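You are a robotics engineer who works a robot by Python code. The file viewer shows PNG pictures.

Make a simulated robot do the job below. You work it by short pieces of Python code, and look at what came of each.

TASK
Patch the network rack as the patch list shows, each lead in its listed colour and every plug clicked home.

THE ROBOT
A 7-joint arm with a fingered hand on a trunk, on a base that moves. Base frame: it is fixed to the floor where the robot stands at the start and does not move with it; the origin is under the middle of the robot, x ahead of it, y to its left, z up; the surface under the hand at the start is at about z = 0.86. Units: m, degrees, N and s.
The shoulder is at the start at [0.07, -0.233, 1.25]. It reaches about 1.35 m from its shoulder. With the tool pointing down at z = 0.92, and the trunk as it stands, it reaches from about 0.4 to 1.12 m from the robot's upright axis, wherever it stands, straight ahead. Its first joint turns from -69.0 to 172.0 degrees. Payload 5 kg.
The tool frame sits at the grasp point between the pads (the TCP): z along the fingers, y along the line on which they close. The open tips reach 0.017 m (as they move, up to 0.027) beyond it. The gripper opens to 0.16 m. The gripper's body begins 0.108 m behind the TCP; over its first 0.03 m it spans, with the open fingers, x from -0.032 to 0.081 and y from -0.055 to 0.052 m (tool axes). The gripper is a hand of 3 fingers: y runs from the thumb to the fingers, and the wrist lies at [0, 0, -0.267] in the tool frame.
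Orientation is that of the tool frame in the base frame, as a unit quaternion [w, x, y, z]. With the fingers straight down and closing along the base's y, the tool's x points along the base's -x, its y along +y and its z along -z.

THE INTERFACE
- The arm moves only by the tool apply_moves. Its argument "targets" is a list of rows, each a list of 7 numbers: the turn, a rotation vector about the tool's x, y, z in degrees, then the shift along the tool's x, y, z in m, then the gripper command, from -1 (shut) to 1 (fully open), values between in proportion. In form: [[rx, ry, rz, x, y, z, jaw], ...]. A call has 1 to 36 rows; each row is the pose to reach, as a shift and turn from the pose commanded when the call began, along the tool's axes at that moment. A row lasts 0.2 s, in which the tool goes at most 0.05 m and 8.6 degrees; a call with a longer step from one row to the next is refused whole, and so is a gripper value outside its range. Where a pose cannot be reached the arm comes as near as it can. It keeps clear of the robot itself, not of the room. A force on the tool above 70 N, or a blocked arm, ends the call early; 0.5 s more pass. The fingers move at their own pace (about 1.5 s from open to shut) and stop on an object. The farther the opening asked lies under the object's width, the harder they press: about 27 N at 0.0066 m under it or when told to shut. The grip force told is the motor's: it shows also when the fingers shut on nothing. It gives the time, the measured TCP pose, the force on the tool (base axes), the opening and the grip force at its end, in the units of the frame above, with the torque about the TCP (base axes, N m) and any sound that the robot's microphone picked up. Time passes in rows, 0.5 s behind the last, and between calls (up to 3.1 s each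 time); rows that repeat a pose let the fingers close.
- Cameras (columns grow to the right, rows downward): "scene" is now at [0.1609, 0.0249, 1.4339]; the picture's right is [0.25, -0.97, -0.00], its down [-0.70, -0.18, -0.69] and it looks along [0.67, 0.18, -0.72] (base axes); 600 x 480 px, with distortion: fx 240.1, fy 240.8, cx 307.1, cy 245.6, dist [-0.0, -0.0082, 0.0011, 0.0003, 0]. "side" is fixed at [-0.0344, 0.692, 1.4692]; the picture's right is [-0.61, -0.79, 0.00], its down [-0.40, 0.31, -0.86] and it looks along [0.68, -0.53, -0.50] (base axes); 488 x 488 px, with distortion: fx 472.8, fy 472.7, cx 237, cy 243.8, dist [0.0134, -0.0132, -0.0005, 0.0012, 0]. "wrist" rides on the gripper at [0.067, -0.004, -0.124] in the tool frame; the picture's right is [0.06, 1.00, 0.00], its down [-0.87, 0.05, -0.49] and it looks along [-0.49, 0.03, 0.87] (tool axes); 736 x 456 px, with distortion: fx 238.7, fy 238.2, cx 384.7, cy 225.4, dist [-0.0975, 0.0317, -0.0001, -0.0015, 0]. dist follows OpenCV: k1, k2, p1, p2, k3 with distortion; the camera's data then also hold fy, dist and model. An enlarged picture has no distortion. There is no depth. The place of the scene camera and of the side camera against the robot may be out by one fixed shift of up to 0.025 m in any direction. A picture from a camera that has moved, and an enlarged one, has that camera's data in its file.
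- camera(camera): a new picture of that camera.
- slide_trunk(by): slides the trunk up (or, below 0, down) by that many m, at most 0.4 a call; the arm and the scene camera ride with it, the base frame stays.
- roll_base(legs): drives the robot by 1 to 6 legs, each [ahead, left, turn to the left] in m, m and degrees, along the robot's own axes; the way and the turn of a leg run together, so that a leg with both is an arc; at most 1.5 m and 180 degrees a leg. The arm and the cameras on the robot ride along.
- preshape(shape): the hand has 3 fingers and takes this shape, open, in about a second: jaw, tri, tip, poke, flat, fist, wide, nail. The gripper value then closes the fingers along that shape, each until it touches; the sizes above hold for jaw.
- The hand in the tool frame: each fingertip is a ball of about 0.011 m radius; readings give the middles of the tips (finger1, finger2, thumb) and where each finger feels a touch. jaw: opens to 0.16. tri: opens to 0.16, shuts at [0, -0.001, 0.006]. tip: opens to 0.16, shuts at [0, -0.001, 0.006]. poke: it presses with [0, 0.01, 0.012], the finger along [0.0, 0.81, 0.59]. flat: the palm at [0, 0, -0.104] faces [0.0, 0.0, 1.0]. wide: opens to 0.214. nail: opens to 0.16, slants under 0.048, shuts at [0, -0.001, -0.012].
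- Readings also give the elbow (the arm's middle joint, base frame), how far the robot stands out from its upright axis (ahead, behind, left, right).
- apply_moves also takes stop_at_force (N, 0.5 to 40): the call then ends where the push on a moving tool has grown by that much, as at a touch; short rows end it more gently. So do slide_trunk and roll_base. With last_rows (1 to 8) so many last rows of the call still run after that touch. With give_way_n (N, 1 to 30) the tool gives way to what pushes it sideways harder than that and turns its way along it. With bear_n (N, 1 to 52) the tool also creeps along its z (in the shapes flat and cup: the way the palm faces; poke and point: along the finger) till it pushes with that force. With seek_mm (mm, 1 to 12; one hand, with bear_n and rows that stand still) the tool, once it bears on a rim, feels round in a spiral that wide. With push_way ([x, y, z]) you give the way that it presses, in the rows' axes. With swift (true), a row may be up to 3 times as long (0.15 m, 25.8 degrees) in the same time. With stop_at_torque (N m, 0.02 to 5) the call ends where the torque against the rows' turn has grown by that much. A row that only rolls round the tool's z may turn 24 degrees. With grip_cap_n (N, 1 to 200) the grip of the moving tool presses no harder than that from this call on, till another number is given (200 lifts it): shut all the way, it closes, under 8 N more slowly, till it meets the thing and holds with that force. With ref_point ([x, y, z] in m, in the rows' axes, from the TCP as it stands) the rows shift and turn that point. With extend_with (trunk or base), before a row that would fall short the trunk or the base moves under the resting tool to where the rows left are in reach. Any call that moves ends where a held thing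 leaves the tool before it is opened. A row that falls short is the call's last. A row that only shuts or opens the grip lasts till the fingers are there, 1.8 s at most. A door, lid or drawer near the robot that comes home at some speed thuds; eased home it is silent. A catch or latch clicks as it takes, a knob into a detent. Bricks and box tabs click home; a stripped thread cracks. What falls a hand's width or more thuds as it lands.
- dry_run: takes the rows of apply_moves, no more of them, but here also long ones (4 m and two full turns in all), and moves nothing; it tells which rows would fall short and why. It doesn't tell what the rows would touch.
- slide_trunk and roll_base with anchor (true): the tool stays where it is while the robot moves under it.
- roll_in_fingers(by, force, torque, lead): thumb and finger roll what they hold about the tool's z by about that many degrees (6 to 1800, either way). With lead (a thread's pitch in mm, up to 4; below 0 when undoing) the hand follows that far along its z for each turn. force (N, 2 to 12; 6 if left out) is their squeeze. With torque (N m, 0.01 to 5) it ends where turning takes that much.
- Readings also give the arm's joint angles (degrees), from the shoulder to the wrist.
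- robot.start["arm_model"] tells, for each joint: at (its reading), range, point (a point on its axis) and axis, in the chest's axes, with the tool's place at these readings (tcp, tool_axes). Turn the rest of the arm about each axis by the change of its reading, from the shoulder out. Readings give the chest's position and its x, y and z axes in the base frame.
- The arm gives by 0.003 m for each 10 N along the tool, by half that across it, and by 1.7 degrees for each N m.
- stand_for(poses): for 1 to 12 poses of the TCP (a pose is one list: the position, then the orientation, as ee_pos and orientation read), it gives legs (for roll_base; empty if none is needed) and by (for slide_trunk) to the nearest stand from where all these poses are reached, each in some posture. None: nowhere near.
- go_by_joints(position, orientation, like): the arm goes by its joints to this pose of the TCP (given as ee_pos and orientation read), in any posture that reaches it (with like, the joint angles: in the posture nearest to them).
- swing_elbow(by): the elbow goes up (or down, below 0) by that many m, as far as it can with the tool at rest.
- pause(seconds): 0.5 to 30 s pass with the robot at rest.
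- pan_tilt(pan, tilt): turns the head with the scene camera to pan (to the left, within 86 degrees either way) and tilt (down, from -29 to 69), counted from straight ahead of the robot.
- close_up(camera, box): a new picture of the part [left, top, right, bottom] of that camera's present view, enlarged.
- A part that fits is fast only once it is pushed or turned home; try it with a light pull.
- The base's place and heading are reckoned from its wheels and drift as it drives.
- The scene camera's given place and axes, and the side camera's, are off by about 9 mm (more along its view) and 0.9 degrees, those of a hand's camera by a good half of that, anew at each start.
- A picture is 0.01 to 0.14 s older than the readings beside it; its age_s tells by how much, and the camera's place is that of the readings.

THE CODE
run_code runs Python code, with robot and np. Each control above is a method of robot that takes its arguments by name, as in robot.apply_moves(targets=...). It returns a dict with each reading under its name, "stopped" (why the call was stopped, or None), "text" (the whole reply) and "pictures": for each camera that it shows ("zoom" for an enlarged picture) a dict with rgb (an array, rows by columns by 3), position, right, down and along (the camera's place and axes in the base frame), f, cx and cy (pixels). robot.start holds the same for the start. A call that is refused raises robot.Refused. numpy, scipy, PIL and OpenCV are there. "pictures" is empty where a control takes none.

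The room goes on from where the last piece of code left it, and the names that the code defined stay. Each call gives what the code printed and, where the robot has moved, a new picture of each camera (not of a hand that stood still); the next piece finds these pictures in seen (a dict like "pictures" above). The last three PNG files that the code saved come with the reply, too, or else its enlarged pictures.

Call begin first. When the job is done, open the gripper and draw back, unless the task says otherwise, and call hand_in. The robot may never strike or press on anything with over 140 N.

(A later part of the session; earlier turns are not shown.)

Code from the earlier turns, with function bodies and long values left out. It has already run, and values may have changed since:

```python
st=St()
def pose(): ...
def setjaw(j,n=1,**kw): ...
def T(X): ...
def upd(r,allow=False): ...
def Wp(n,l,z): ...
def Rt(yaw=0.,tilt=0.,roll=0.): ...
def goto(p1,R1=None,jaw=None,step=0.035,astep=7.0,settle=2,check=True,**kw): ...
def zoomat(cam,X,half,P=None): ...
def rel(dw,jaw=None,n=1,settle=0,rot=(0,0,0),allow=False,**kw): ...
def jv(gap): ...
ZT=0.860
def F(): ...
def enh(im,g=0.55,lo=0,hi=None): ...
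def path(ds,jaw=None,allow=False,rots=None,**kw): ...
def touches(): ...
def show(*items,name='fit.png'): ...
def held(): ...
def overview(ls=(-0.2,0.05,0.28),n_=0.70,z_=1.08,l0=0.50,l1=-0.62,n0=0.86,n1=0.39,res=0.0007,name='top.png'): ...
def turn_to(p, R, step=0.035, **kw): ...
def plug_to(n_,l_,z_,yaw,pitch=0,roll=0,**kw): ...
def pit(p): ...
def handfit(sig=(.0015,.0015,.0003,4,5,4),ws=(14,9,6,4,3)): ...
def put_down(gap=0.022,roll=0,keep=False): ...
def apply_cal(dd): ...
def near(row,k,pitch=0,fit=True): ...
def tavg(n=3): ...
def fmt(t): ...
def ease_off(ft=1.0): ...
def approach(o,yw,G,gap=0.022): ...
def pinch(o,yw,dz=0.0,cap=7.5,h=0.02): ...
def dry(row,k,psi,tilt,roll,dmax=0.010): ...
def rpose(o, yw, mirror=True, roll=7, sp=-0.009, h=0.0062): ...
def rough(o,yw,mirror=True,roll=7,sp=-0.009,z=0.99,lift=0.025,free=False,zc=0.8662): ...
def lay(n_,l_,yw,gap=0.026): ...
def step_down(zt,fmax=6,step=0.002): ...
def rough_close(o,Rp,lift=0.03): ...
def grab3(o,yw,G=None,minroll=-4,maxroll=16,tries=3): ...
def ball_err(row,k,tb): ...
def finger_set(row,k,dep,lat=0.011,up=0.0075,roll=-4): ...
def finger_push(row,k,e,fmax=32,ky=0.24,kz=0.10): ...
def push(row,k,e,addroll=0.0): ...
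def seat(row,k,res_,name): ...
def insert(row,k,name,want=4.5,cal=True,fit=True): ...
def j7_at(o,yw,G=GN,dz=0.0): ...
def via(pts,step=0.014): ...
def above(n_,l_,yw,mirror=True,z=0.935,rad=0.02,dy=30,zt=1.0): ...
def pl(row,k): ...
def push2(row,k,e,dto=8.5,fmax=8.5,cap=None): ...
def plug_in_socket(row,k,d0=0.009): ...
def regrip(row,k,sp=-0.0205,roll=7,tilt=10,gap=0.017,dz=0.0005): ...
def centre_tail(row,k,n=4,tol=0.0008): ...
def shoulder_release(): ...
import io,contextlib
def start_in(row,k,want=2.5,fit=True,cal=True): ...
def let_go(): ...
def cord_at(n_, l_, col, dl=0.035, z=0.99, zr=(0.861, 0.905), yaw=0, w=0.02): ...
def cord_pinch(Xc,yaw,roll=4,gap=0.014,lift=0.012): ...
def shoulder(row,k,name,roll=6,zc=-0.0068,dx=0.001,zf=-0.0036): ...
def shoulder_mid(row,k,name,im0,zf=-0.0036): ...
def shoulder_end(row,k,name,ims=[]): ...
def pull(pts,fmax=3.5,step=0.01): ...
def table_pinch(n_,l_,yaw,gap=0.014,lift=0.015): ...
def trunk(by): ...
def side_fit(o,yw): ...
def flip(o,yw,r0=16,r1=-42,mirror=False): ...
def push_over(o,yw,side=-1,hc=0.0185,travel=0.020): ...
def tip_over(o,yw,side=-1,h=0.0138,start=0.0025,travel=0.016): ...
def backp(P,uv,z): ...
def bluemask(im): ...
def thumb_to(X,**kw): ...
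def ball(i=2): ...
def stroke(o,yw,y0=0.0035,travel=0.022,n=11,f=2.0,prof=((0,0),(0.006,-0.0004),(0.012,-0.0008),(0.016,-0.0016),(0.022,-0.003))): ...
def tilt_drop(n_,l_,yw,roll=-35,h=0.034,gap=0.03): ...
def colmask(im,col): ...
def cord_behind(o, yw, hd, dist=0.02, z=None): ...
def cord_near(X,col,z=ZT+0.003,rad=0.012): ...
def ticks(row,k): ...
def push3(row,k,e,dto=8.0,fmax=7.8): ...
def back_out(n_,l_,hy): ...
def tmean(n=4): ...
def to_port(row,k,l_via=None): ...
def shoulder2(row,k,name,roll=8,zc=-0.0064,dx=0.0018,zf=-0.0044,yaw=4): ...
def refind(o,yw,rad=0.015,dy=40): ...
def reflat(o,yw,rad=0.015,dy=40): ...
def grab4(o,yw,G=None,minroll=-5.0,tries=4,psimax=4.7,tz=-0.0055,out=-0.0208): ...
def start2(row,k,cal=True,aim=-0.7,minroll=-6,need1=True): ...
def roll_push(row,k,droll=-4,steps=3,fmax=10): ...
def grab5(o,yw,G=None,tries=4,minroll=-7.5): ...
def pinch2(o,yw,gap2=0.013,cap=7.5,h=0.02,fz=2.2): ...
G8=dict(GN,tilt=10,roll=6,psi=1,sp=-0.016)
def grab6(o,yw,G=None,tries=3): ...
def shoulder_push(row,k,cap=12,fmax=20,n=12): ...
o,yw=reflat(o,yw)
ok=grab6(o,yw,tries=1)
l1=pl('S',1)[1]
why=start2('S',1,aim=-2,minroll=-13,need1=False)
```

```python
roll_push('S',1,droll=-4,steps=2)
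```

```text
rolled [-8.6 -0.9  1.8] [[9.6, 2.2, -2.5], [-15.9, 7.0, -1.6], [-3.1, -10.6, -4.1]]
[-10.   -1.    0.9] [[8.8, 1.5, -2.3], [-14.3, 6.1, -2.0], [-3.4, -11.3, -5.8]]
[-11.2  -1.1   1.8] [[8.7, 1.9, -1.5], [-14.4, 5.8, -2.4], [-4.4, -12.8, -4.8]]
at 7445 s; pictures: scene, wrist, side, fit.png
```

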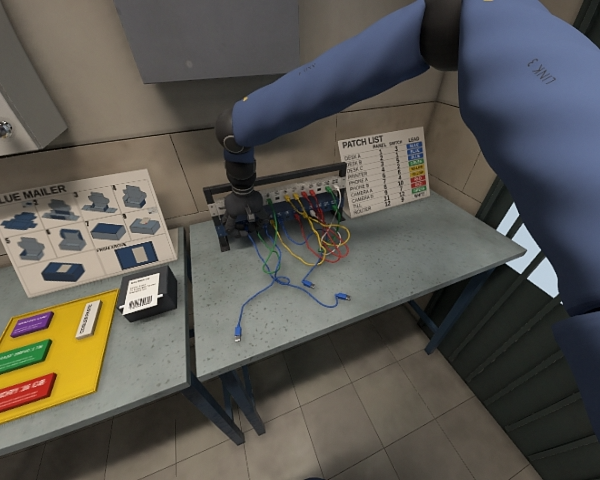

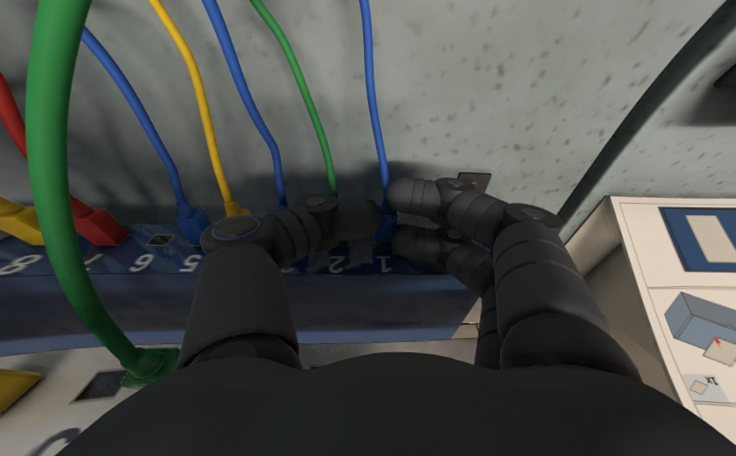

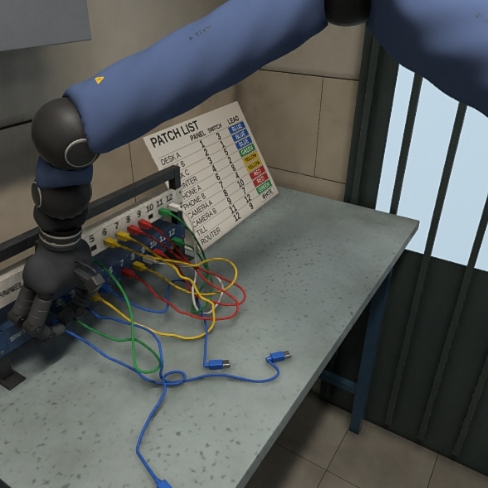

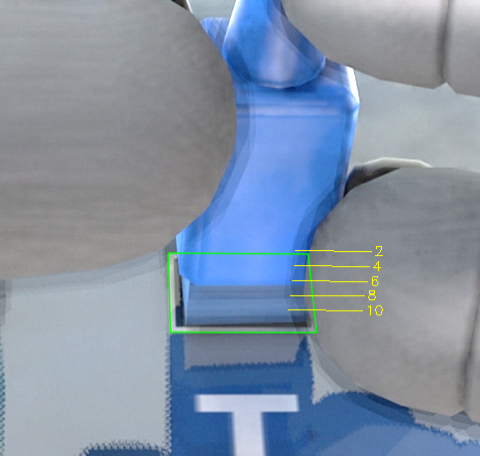

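```python
let_go(); print(shoulder2('S',1,'S1',roll=9,zc=-0.0062,zf=-0.0042))
```

```text
tail [-29.8  -0.6  -0.6] dep 7.1
want [-28.   -0.1  -6.2] at [-28.6  -0.   -6.3] [-0.   0.1  0.1] [None, None, None]
closed [-0.1 -0.9  0. ] [None, [-13.0, 3.8, -8.8], [-6.0, -9.0, -13.8]]
  tail [-29.7   0.6  -1.7] c [-28.8  -0.2  -6. ] [-0.1 -0.9  0. ] [None, [-13.0, 3.8, -8.8], [-6.0, -9.0, -13.8]]
  tail [-29.5   0.6  -1. ] c [-28.7  -0.3  -5. ] [-1.  -1.2 -0.2] [None, [-14.5, 5.4, -8.8], [-5.2, -9.2, -13.3]]
  >> heard: snap
[-3.4, -0.7, 0.5] [-6.7, -0.3, -0.2] [-8.6, -1.1, 0.5] [-11.0, -1.3, 0.2] [-11.2, -1.1, 0.0] [-14.6, -2.1, 0.6] [-14.9, -1.4, 0.8] [-17.3, -1.1, -0.2] [-18.9, -0.1, -0.0] [-19.9, -1.3, -0.4] [-16.3, -1.2, -0.7] SNAP [-16.1, -1.8, 1.0] [-17.2, -1.4, 1.1] [None, [-13.1, 5.5, -9.0], [-3.7, -13.8, -11.1]] True
rack n=5 dt [-0.4 -0.5  0.9] rms 0.08 | depth 13.3 [-0.  0.] [-0.9 -1.4 -2.8] rms 0.84 sc 119
OK ['S12', 'S10', 'S5', 'S9', 'S8', 'P12', 'S7', 'P9', 'S4', 'P8', 'P7', 'S3', 'S2', 'P6', 'P11', 'P4', 'S1']
None
at 7486 s; pictures: scene, wrist, side, fit.png
```

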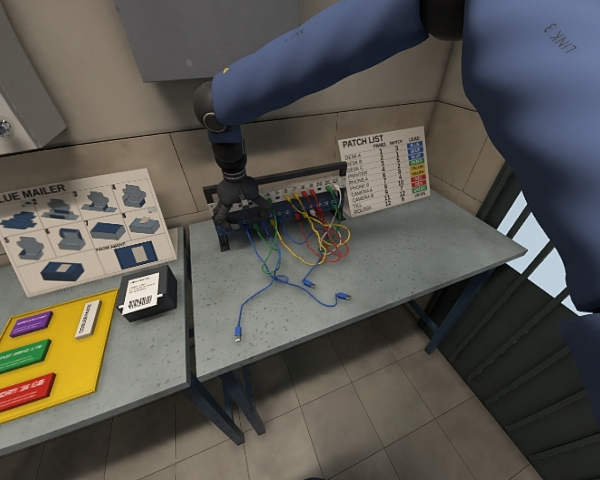

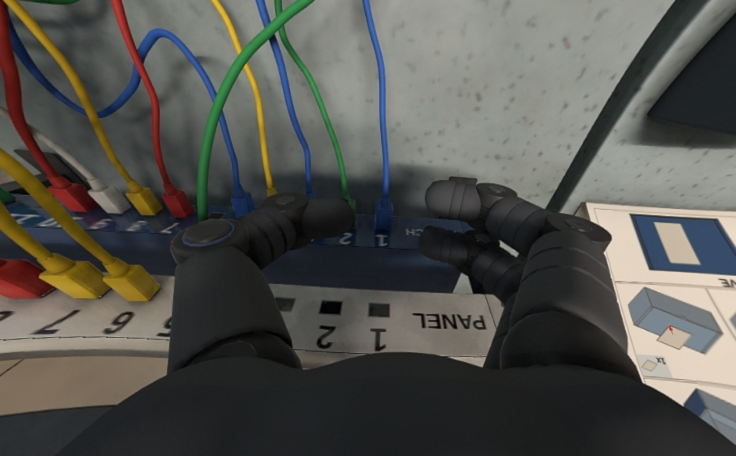

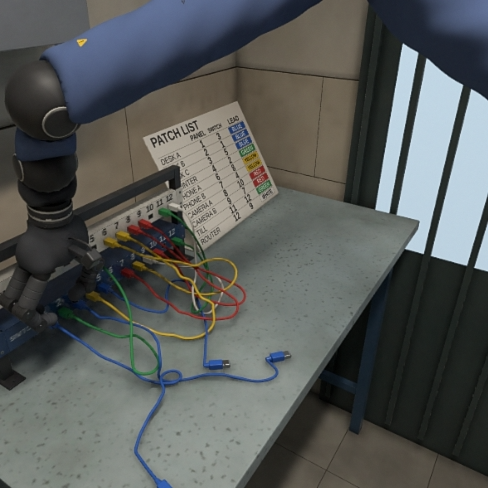

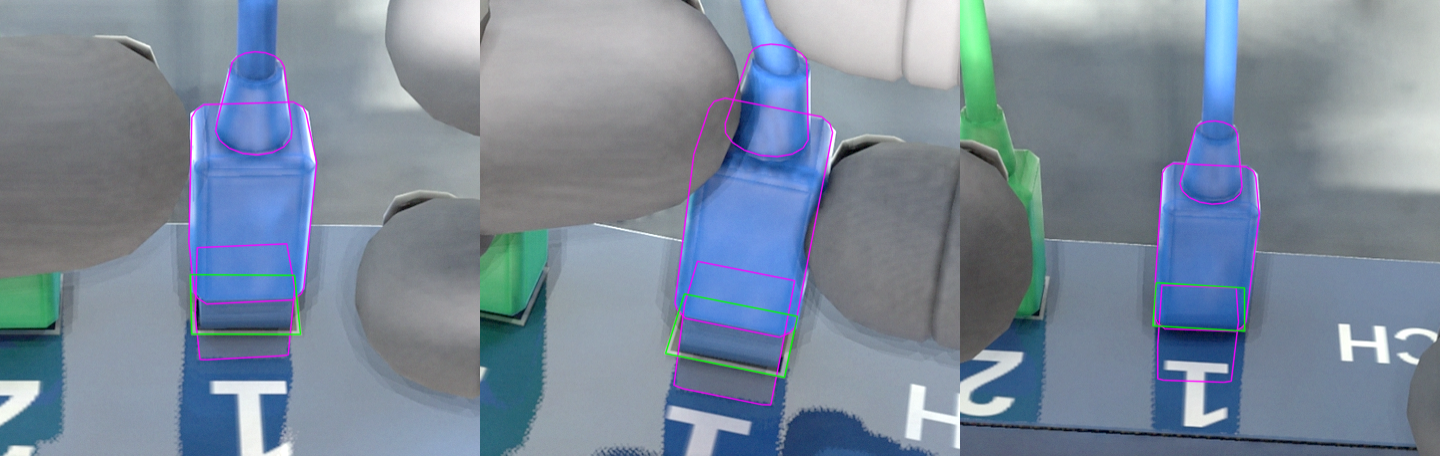

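```python
p,R=pose();c=T(p);goto(Wp(0.74,c[1]+0.03,1.06),R,step=0.02,settle=0,stop_at_force=5)
overview(ls=(0.30,0.12),n_=0.64,z_=1.07,l0=0.50,l1=-0.10,n0=0.86,n1=0.41,res=0.0005)
```

```text
at 7496 s; pictures: scene, wrist, side, top.png
```

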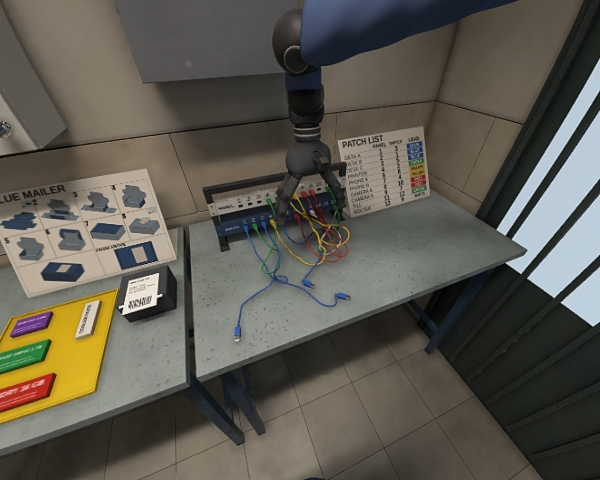

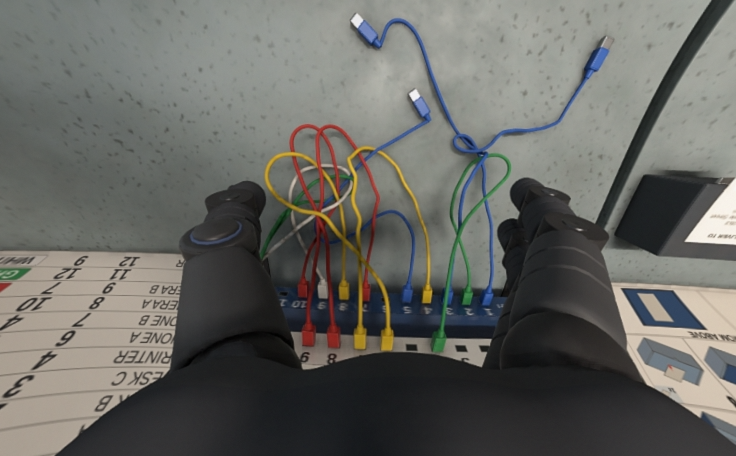

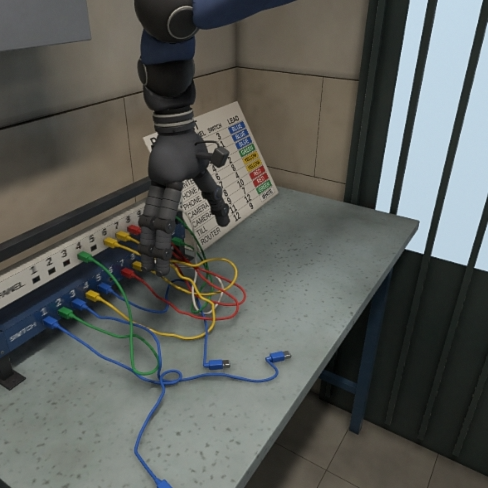

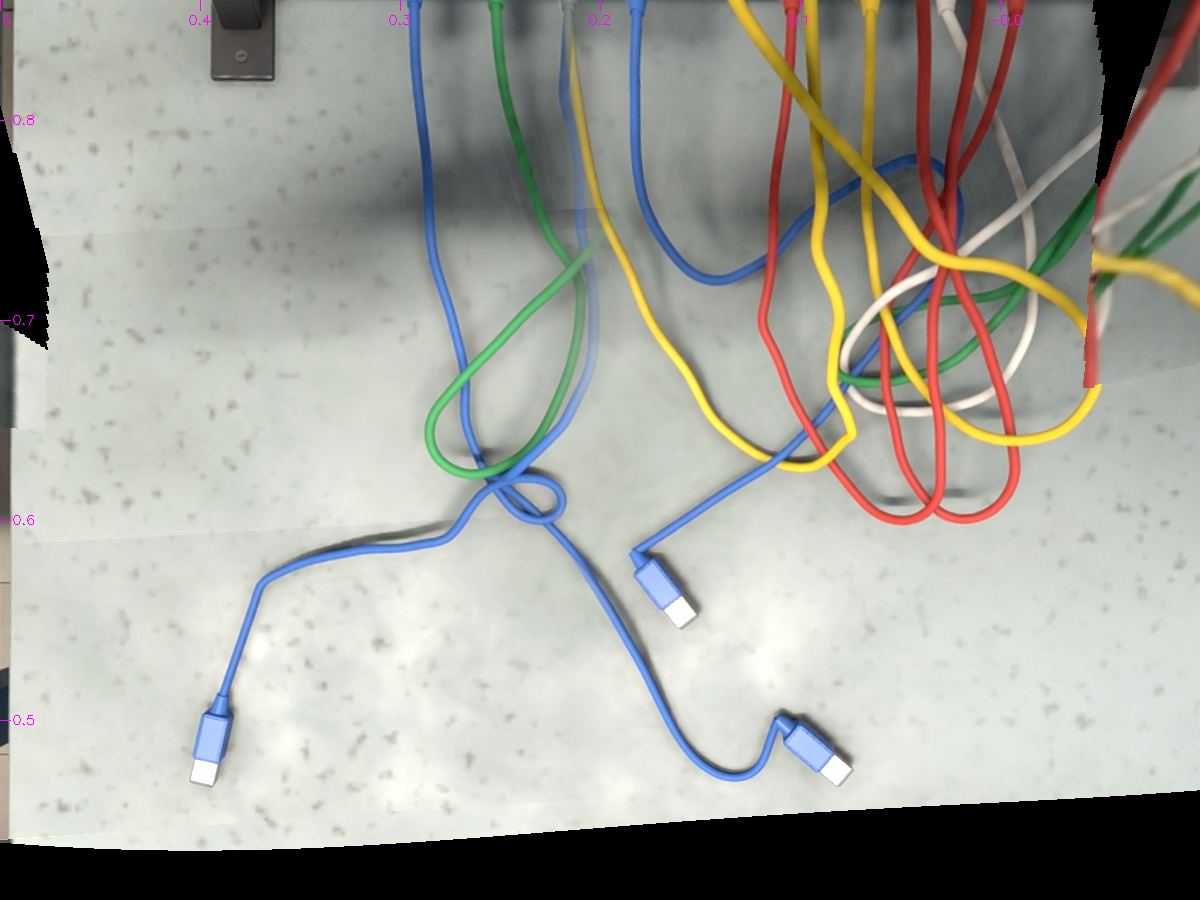

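```python
o,yw=above(0.568,0.170,217,mirror=False)
o,a=side_fit(o,yw);print(T(o),a,st.r['joint angles'])
```

```text
found [0.5568 0.1597 0.866 ] 215 0.56
plug [0.558  0.1594 0.8653] yaw 218.6 rms 0.84 sc 162 dz -3.8 | 159 [0.5587 0.1595 0.8661] [218.5  -3.5  -0.5] 0.70
139 [0.5578 0.1593 0.8667] [219.   10.9 -83.3] 0.62
133 [0.5575 0.1598 0.8664] [217.8   9.1  76.3] 0.66
[0.5587 0.1595 0.8662] [218.5187  -3.4924  -0.4711] [121.7, 27.4, -128.2, 119.4, -53.2, 19.5, -143.1]
at 7508 s; pictures: scene, wrist, side, fit.png
```

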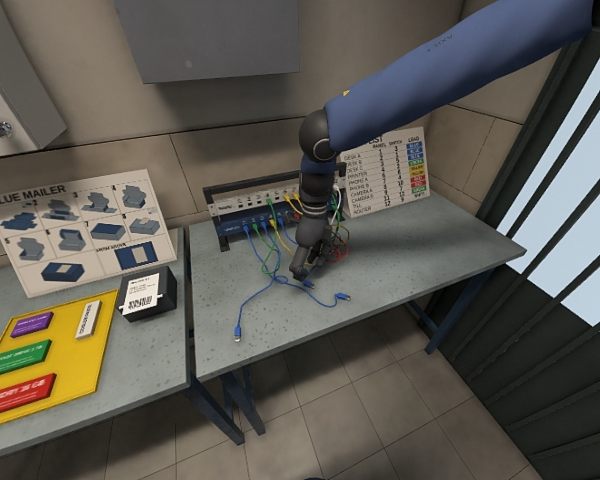

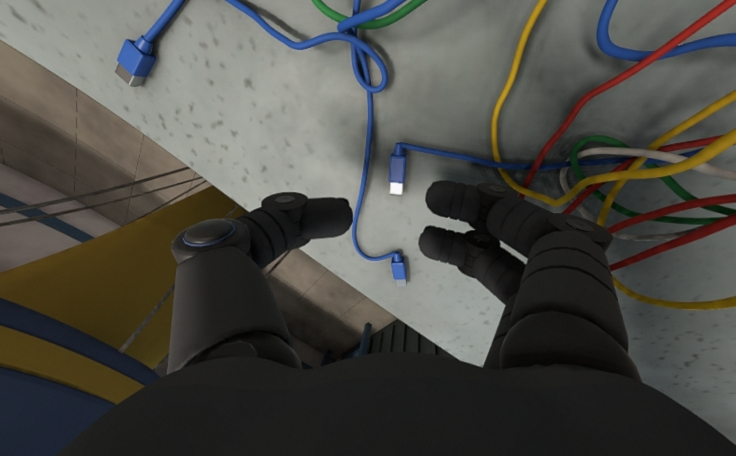

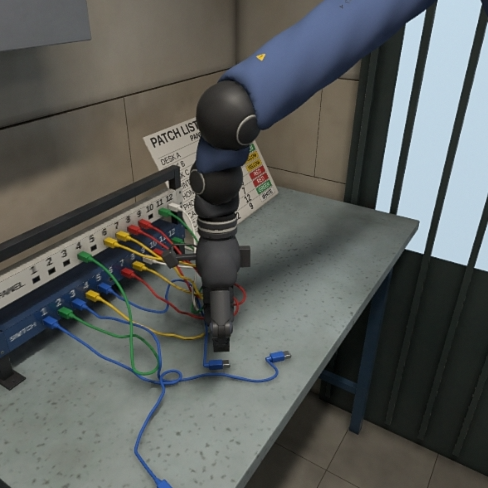

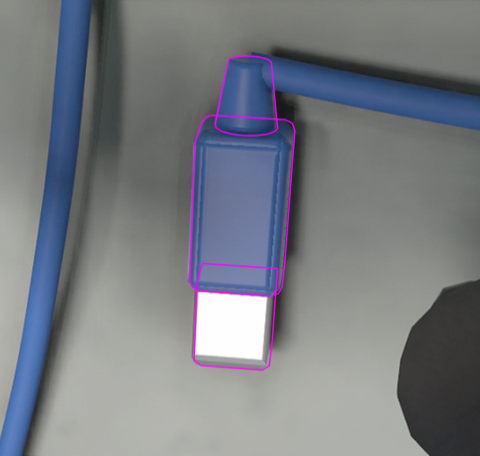

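```python
p,R=pose();goto([p[0],p[1],0.99],R,settle=0)
turn_to(Wp(0.603,0.153,1.0),Rt(-56,0,0),jaw=jv(0.04))
goto(Wp(0.603,0.153,0.945),Rt(-56,0,0),jaw=jv(0.04),settle=3,stop_at_force=4);upd(robot.pause(seconds=0.6))
c,h=cord_near(Wp(0.604,0.153,ZT+0.004),'blue',z=ZT+0.005);print(c,h,st.r['joint angles'])
```

```text
[0.6027 0.1524 0.865 ] 123.64277535618552 [113.2, 28.8, -114.5, 115.5, -70.1, 12.5, 126.3]
at 7523 s; pictures: scene, wrist, side, c.png
```

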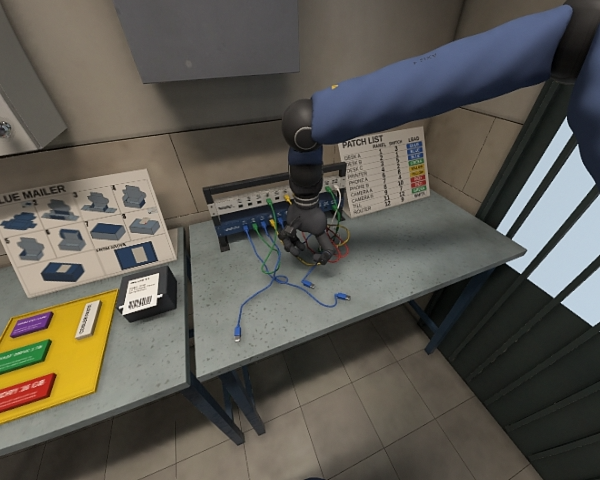

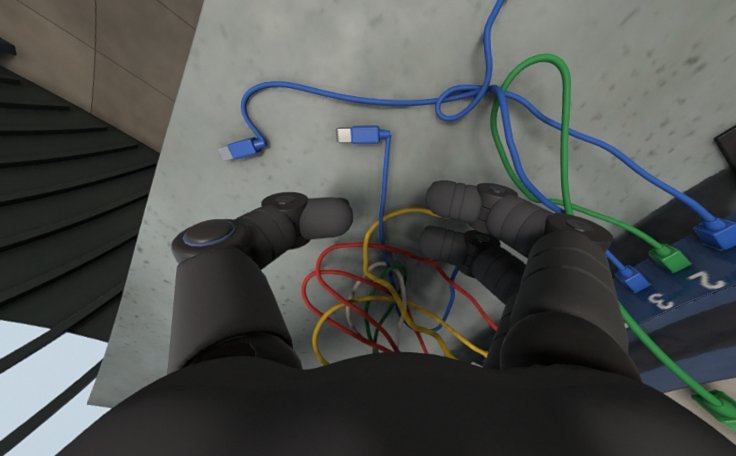

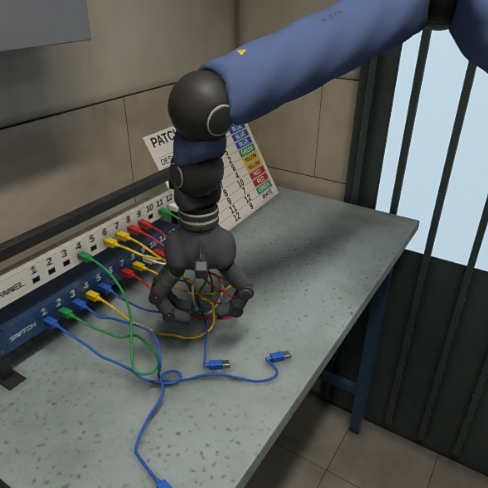

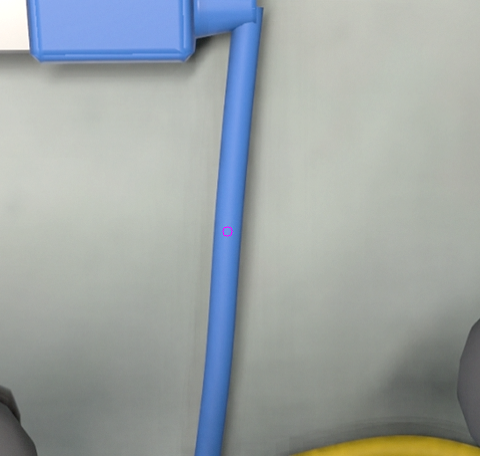

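```python
table_pinch(0.6012,0.1546,-56,gap=0.014,lift=0.015)
```

```text
[0.6008 0.1524 0.8592] [-0.6 -0.2 -0.6]
[0.6012 0.1531 0.859 ] [0.2 0.4 2.9] [None, [-15.5, 8.1, -0.8], [-0.6, -11.3, -1.3]]
[None, None, None] [ 0.  -0.  -0.4]
at 7535 s; pictures: scene, wrist, side, fit.png
```

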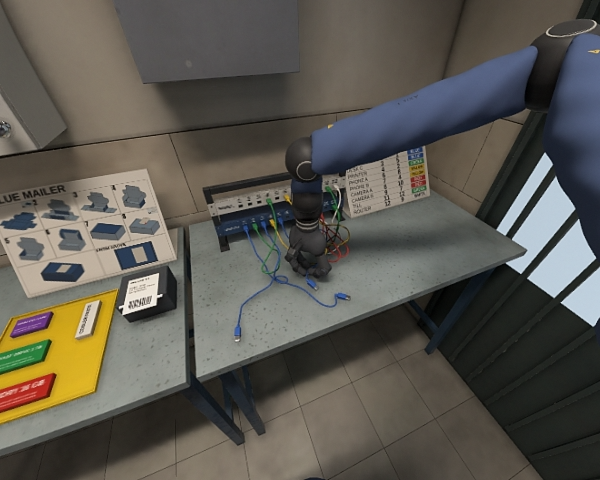

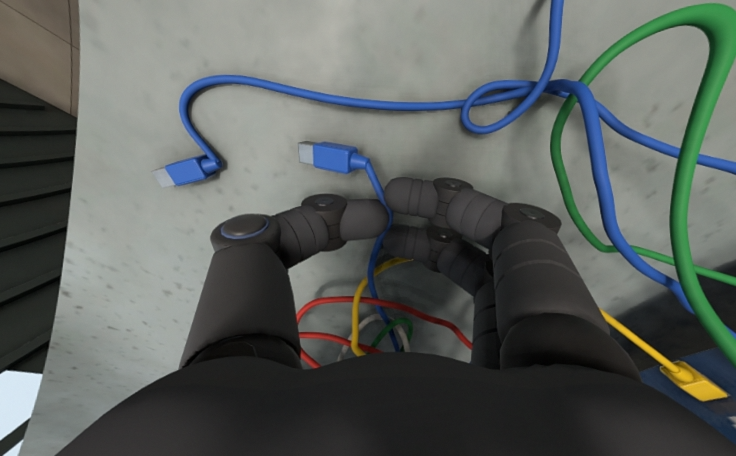

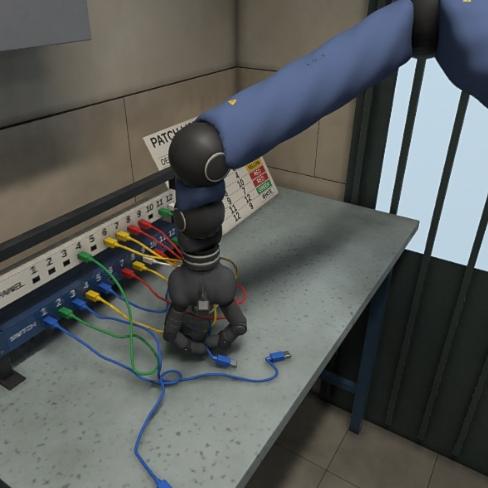

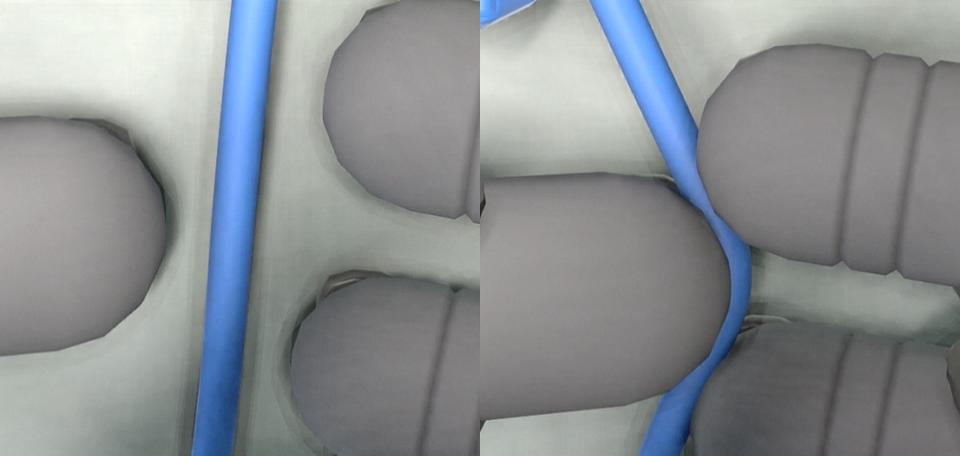

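```python
R=Rt(-56,0,0)
goto(Wp(0.60,0.155,0.922),R,step=0.01,settle=0,stop_at_force=3);print(F())
goto(Wp(0.565,0.205,0.925),R,step=0.01,settle=1,stop_at_force=3);print(F())
a=enh(zoomat('scene',Wp(0.70,0.12,0.87),120)['rgb'],0.7)
goto(Wp(0.54,0.245,0.925),R,step=0.01,settle=1,stop_at_force=3);upd(robot.pause(seconds=0.8));print(F())
show(a,enh(zoomat('scene',Wp(0.70,0.12,0.87),120)['rgb'],0.7),enh(zoomat('side',Wp(0.70,0.10,0.88),150)['rgb'],0.7))
```

```text
[-0.5  0.4 -0.5]
[-0.4 -0.4 -0.5]
[-0.1 -0.4 -0.5]
at 7544 s; pictures: scene, wrist, side, fit.png
```

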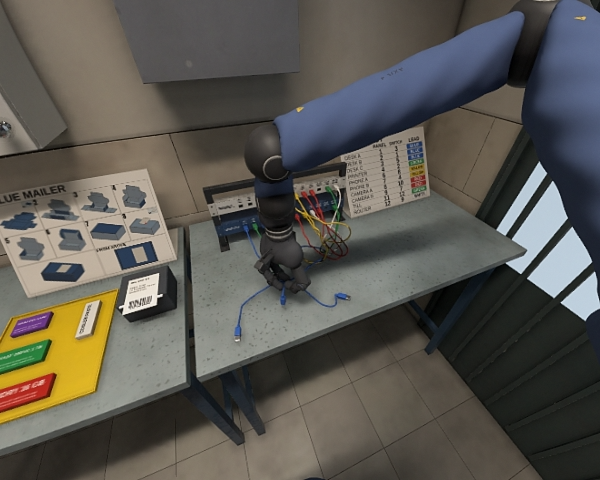

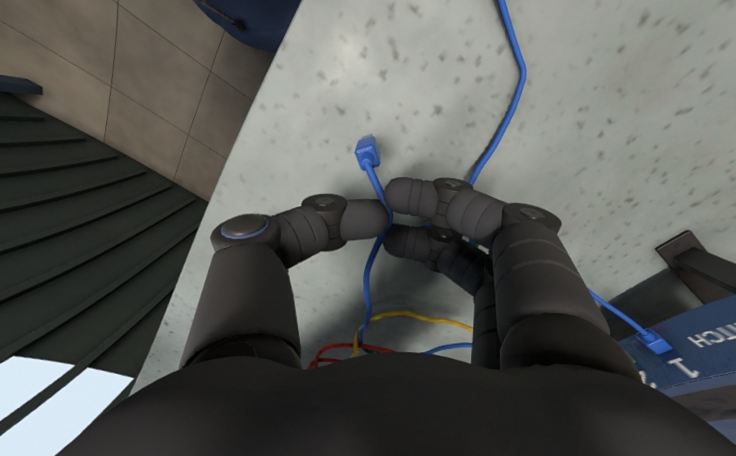

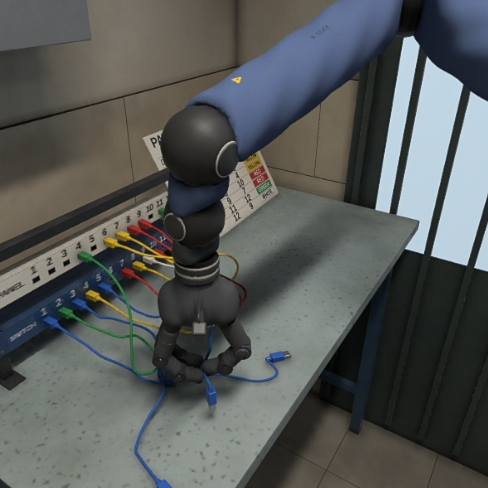

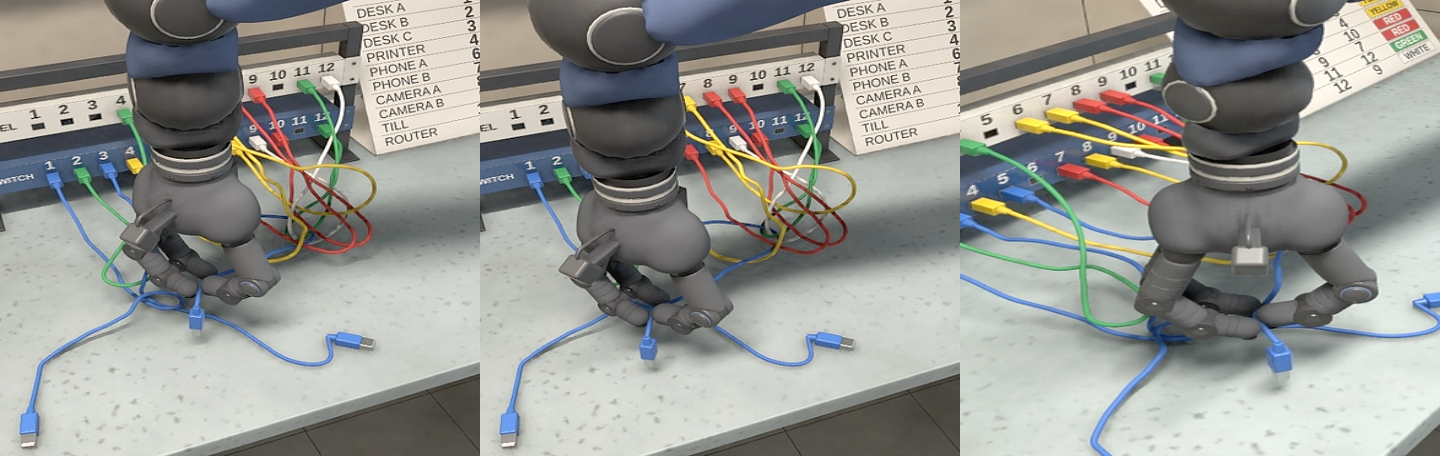

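```python
goto(Wp(0.525,0.285,0.928),R,step=0.008,settle=2,stop_at_force=2.5);upd(robot.pause(seconds=1.2));print(F(),T(pose()[0]))
p,R_=pose();X=p+R_@[0.032,-0.011,0.015]
Zw=zoomat('wrist',X,62)
show(enh(Zw['rgb'],0.7),enh(zoomat('side',X,50)['rgb'],0.7),enh(zoomat('scene',Wp(0.70,0.12,0.87),100)['rgb'],0.7));print(T(X),T(np.array(Zw['right'])),T(np.array(Zw['down'])))
```

```text
[ 0.7 -0.9 -0.2] [0.5255 0.2852 0.9277]
[0.4985 0.3056 0.9127] [ 0.7918  0.6107 -0.0019] [ 0.531  -0.687   0.4961]
at 7552 s; pictures: scene, wrist, side, fit.png
```

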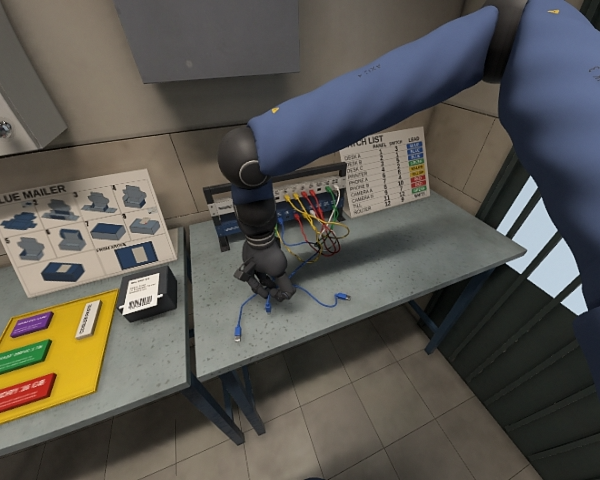

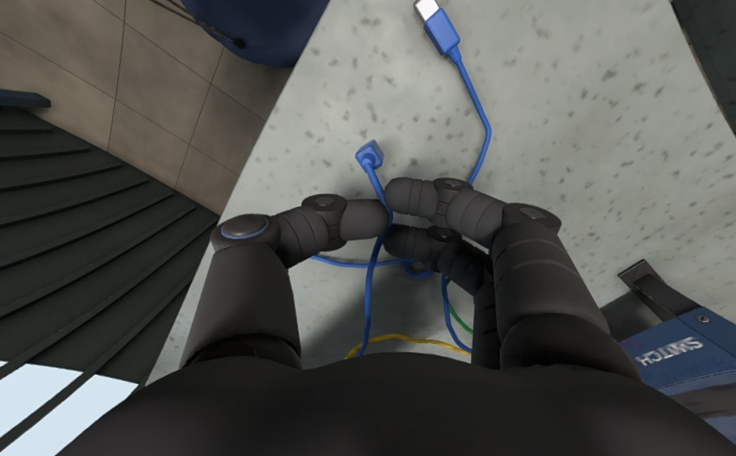

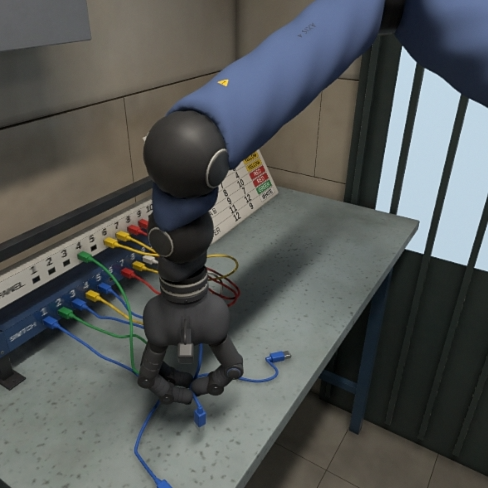

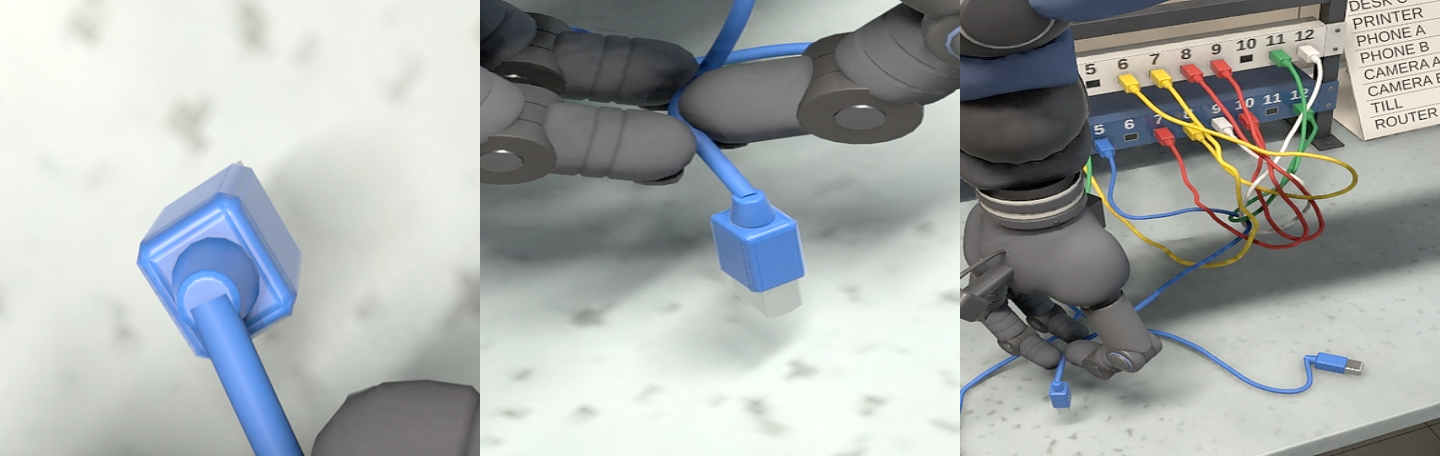

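```python
def laydangle(az,extra=0.047,dz0=0.0):
    d=Wp(np.cos(np.radians(az)),np.sin(np.radians(az)),0)-Wp(0,0,0)
    p,R=pose();dz=0.868-p[2]
    pts=[(0,-0.006),(0.004,-0.012),(0.010,-0.017),(0.016,-0.022),(0.023,-0.028),(0.029,-0.035),(0.035,-0.043),(0.040,-0.051),(0.044,dz+0.003),(extra,dz),(extra,dz),(extra,dz)]
    path([d*a+[0,0,max(b,dz)] for a,b in pts],stop_at_force=3)
    setjaw(jv(0.016),n=2);upd(robot.pause(seconds=0.6));rel([0,0,0.03],n=5,settle=1)
goto(Wp(0.535,0.287,0.920),R,step=0.008,settle=1,stop_at_force=2.5)
laydangle(-104)
overview(ls=(0.22,),n_=0.58,z_=1.03,l0=0.46,l1=0.0,n0=0.78,n1=0.41,res=0.0005)
```

```text
at 7567 s; pictures: scene, wrist, side, top.png
```

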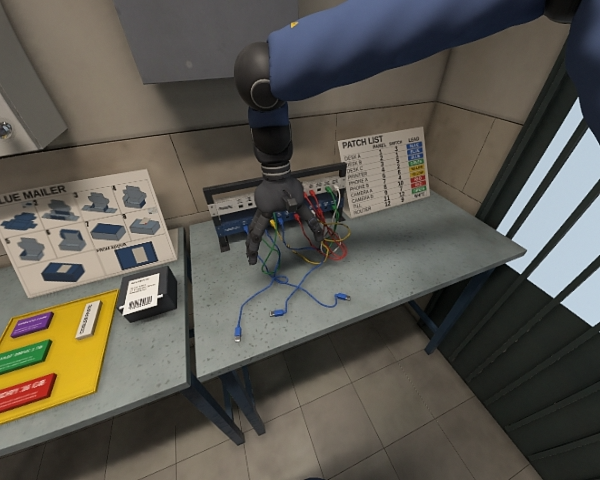

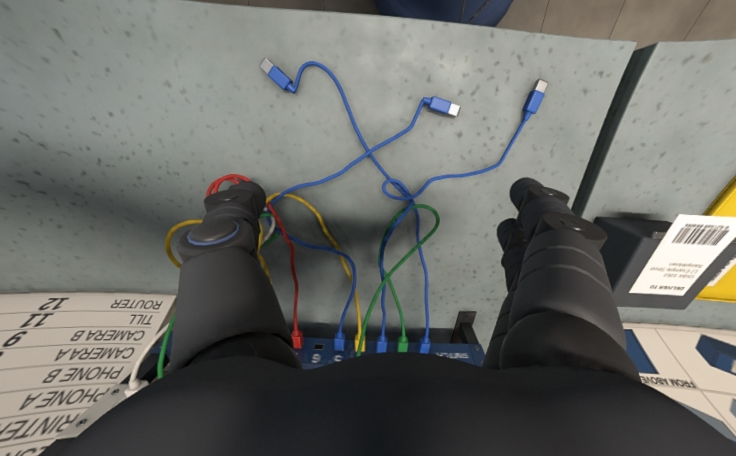

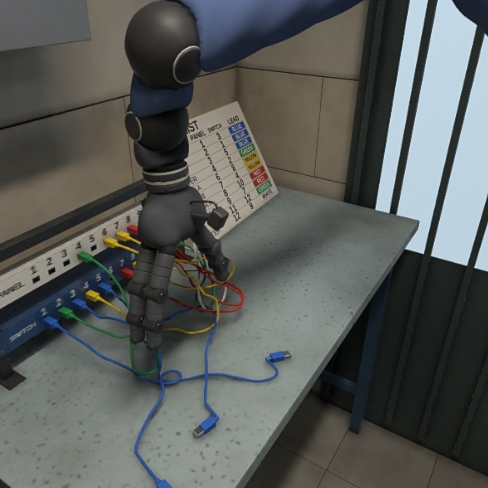

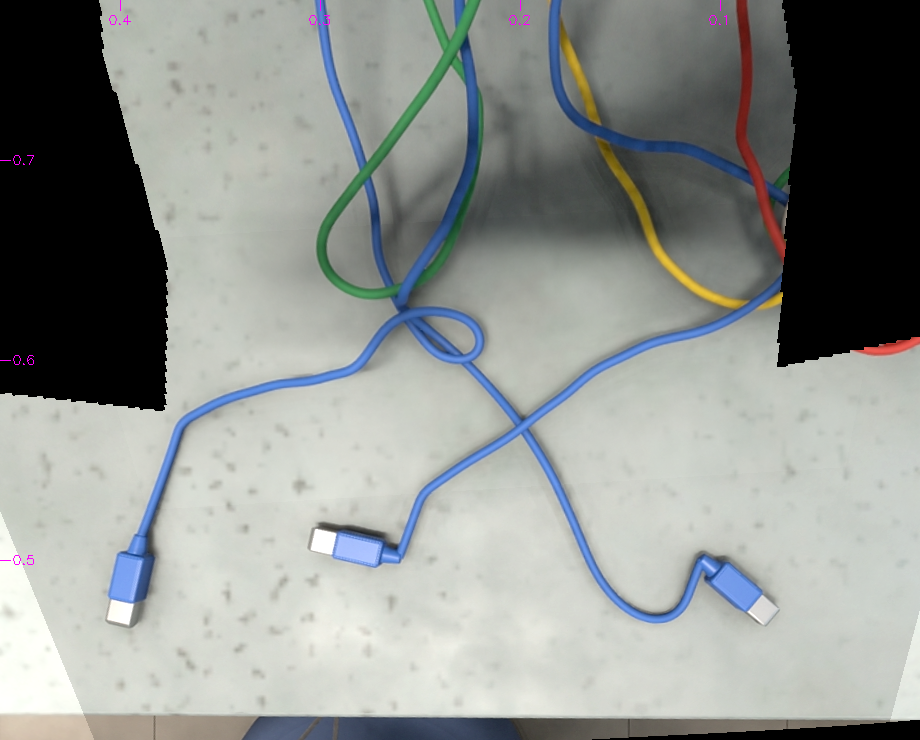

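```python
o,yw=above(0.506,0.282,78,mirror=False)
rough(o,yw,mirror=False,roll=7,sp=-0.009,lift=0.010)
plug_to(0.495,0.295,0.877,115,step=0.012,settle=0,stop_at_force=4)
plug_to(0.481,0.288,0.877,152,step=0.012,settle=1,stop_at_force=4);print(fmt(touches()))
o,yw=lay(0.481,0.288,152)
o,yw=reflat(o,yw)
```

```text
found [0.508  0.2936 0.866 ] 80 0.60
plug [0.5082 0.2929 0.8653] yaw 76.9 rms 0.64 sc 153 dz -3.3 | plug [0.5067 0.2923 0.8653] yaw 77.2 rms 0.85 sc 175 dz -3.0 | plug [0.5074 0.2911 0.8657] yaw 77.7 rms 0.58 sc 193 dz -0.7 | closed z 0.8643 [[12.2, 5.4, -4.5], [-8.8, 7.9, -2.2], [3.4, -8.6, -4.4]]
lifted 5.0 [[12.6, 5.3, -5.0], [-8.1, 5.5, -1.8], [4.9, -8.6, -4.2]]
[[10.6, 5.8, -3.4], [-8.6, 4.5, -2.5], [5.1, -8.9, -2.3]]
STOPPED: stopped in row 10: the force on the tool changed by as much as was asked; the commanded pose now lies on the row's line, as far along as the tool got
laid [0.4816 0.2887 0.8664]
found [0.4872 0.2866 0.866 ] 152 0.61
plug [0.4879 0.286  0.8664] yaw 153.6 rms 0.73 sc 186 dz 1.1 |
at 7600 s; pictures: scene, wrist, side, fit.png
```

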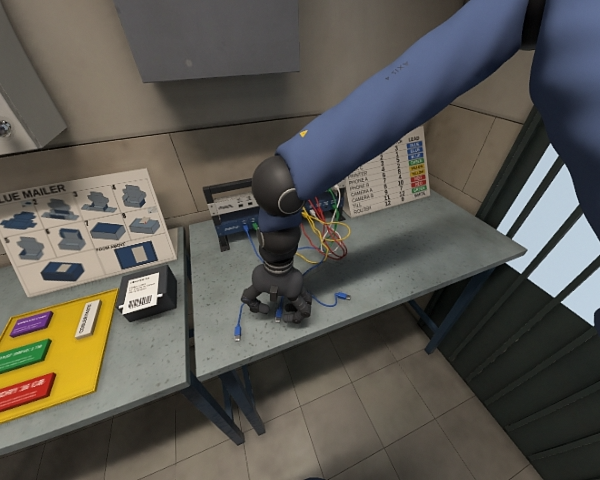

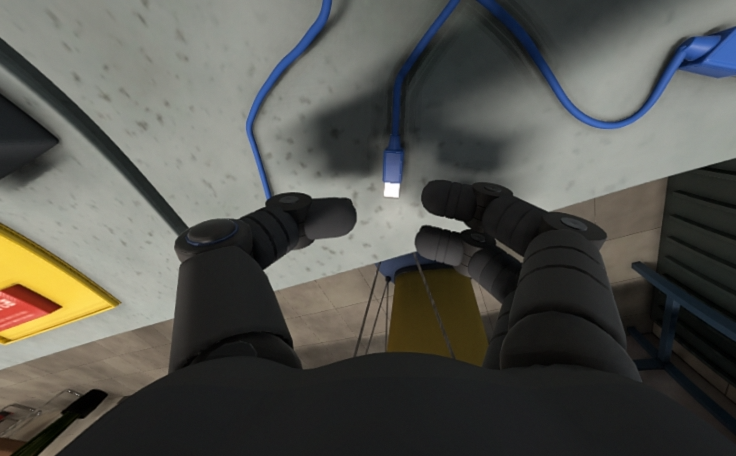

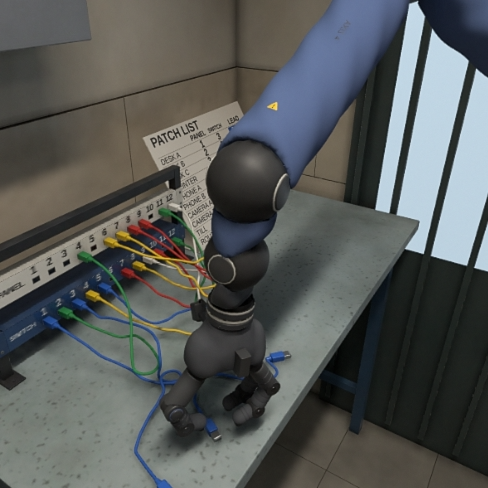

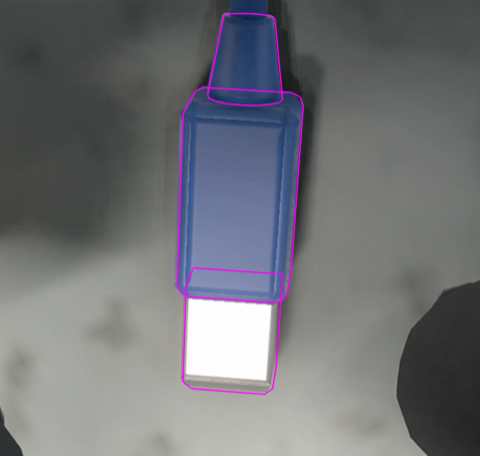

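```python
ok=grab6(o,yw,tries=1);print(ok,st.r['joint angles'])
```

```text
== try 0 bad [-0.2 12.9 -8.4] [-22.3  -0.3   2.5] ['dz -0.9 [0.5, 2.5] [[20.9, 21.1, -3.2], None, None] closed [[14.9, 3.9, -4.0], [-16.2, 7.6, -7.3], [0.9, -9.0, -9.1]] [ 0.2 -0.3  2.5]'] -> [[9.2, 1.5, -1.5], [-16.9, 7.3, -3.0], [0.8, -7.0, -6.1]] 4.9 -0.016
False [113.3, 22.1, -121.6, 123.8, -51.4, 13.0, -69.2]
at 7624 s; pictures: scene, wrist, side, fit.png
```

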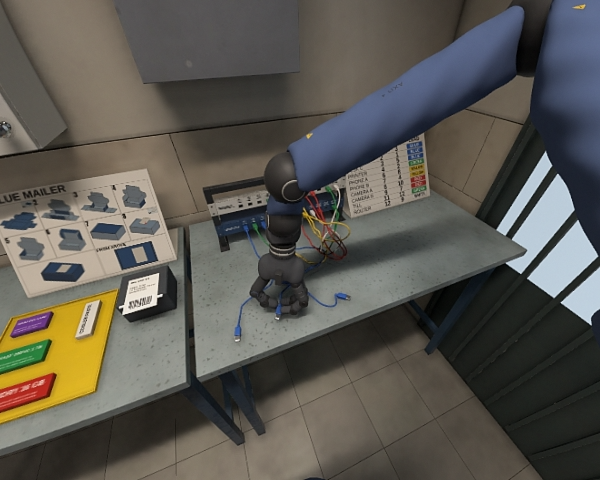

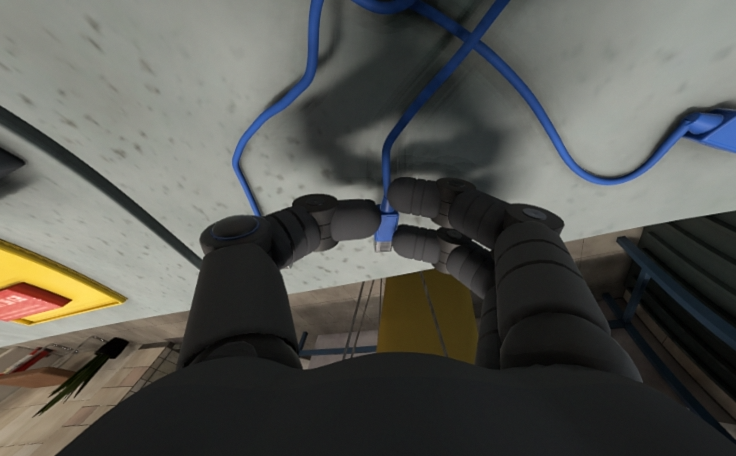

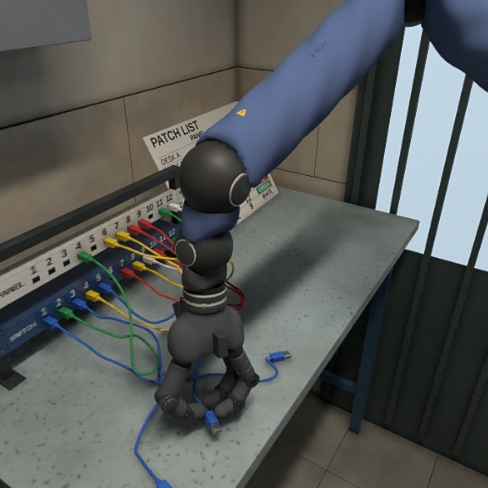

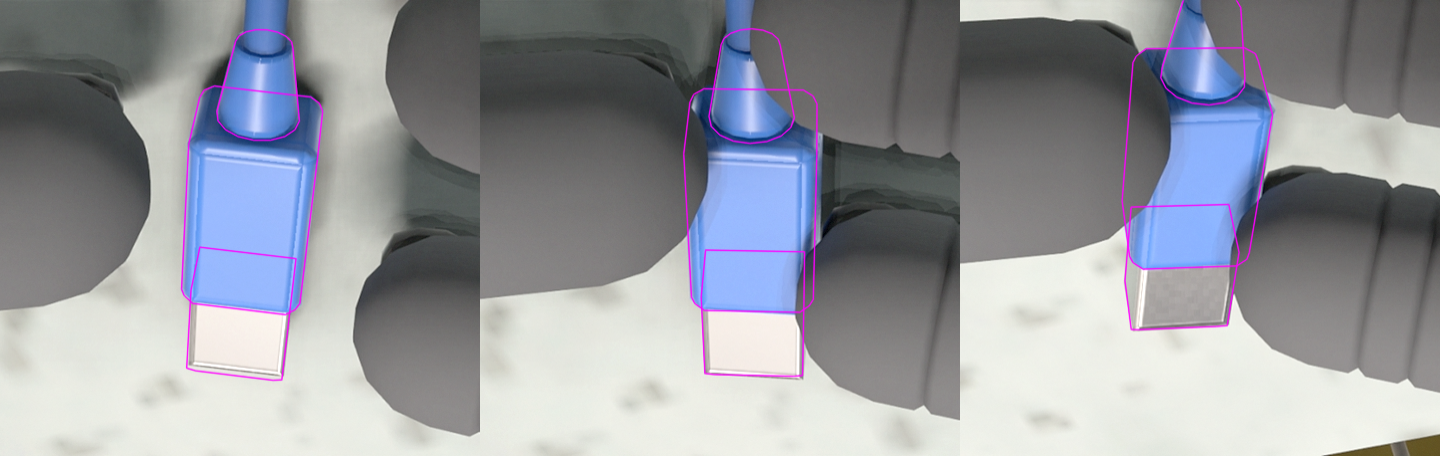

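```python
with contextlib.redirect_stdout(io.StringIO()): o,yw=put_down();o,yw=reflat(o,yw)
print(T(o),yw)
G9=dict(G8,sp=-0.0170)
ok=grab6(o,yw,G=G9,tries=1);print(ok)
```

```text
[0.4889 0.2835 0.8662] 152.88823957064193
== try 0 bad [-1.2 12.8 -7.9] [-22.8   0.1   1.9] ['dz -1.3 [1.5, 3.0] [[20.5, 20.5, -2.7], None, None] closed [[14.2, 4.7, -4.1], [-16.1, 7.2, -7.2], [0.1, -7.7, -8.9]] [ 0.  -0.5  2.4]'] -> [[9.0, 1.4, -1.8], [-20.4, 6.9, -1.7], [0.2, -7.0, -4.9]] 7.1 -0.017
False
at 7660 s; pictures: scene, wrist, side, fit.png
```

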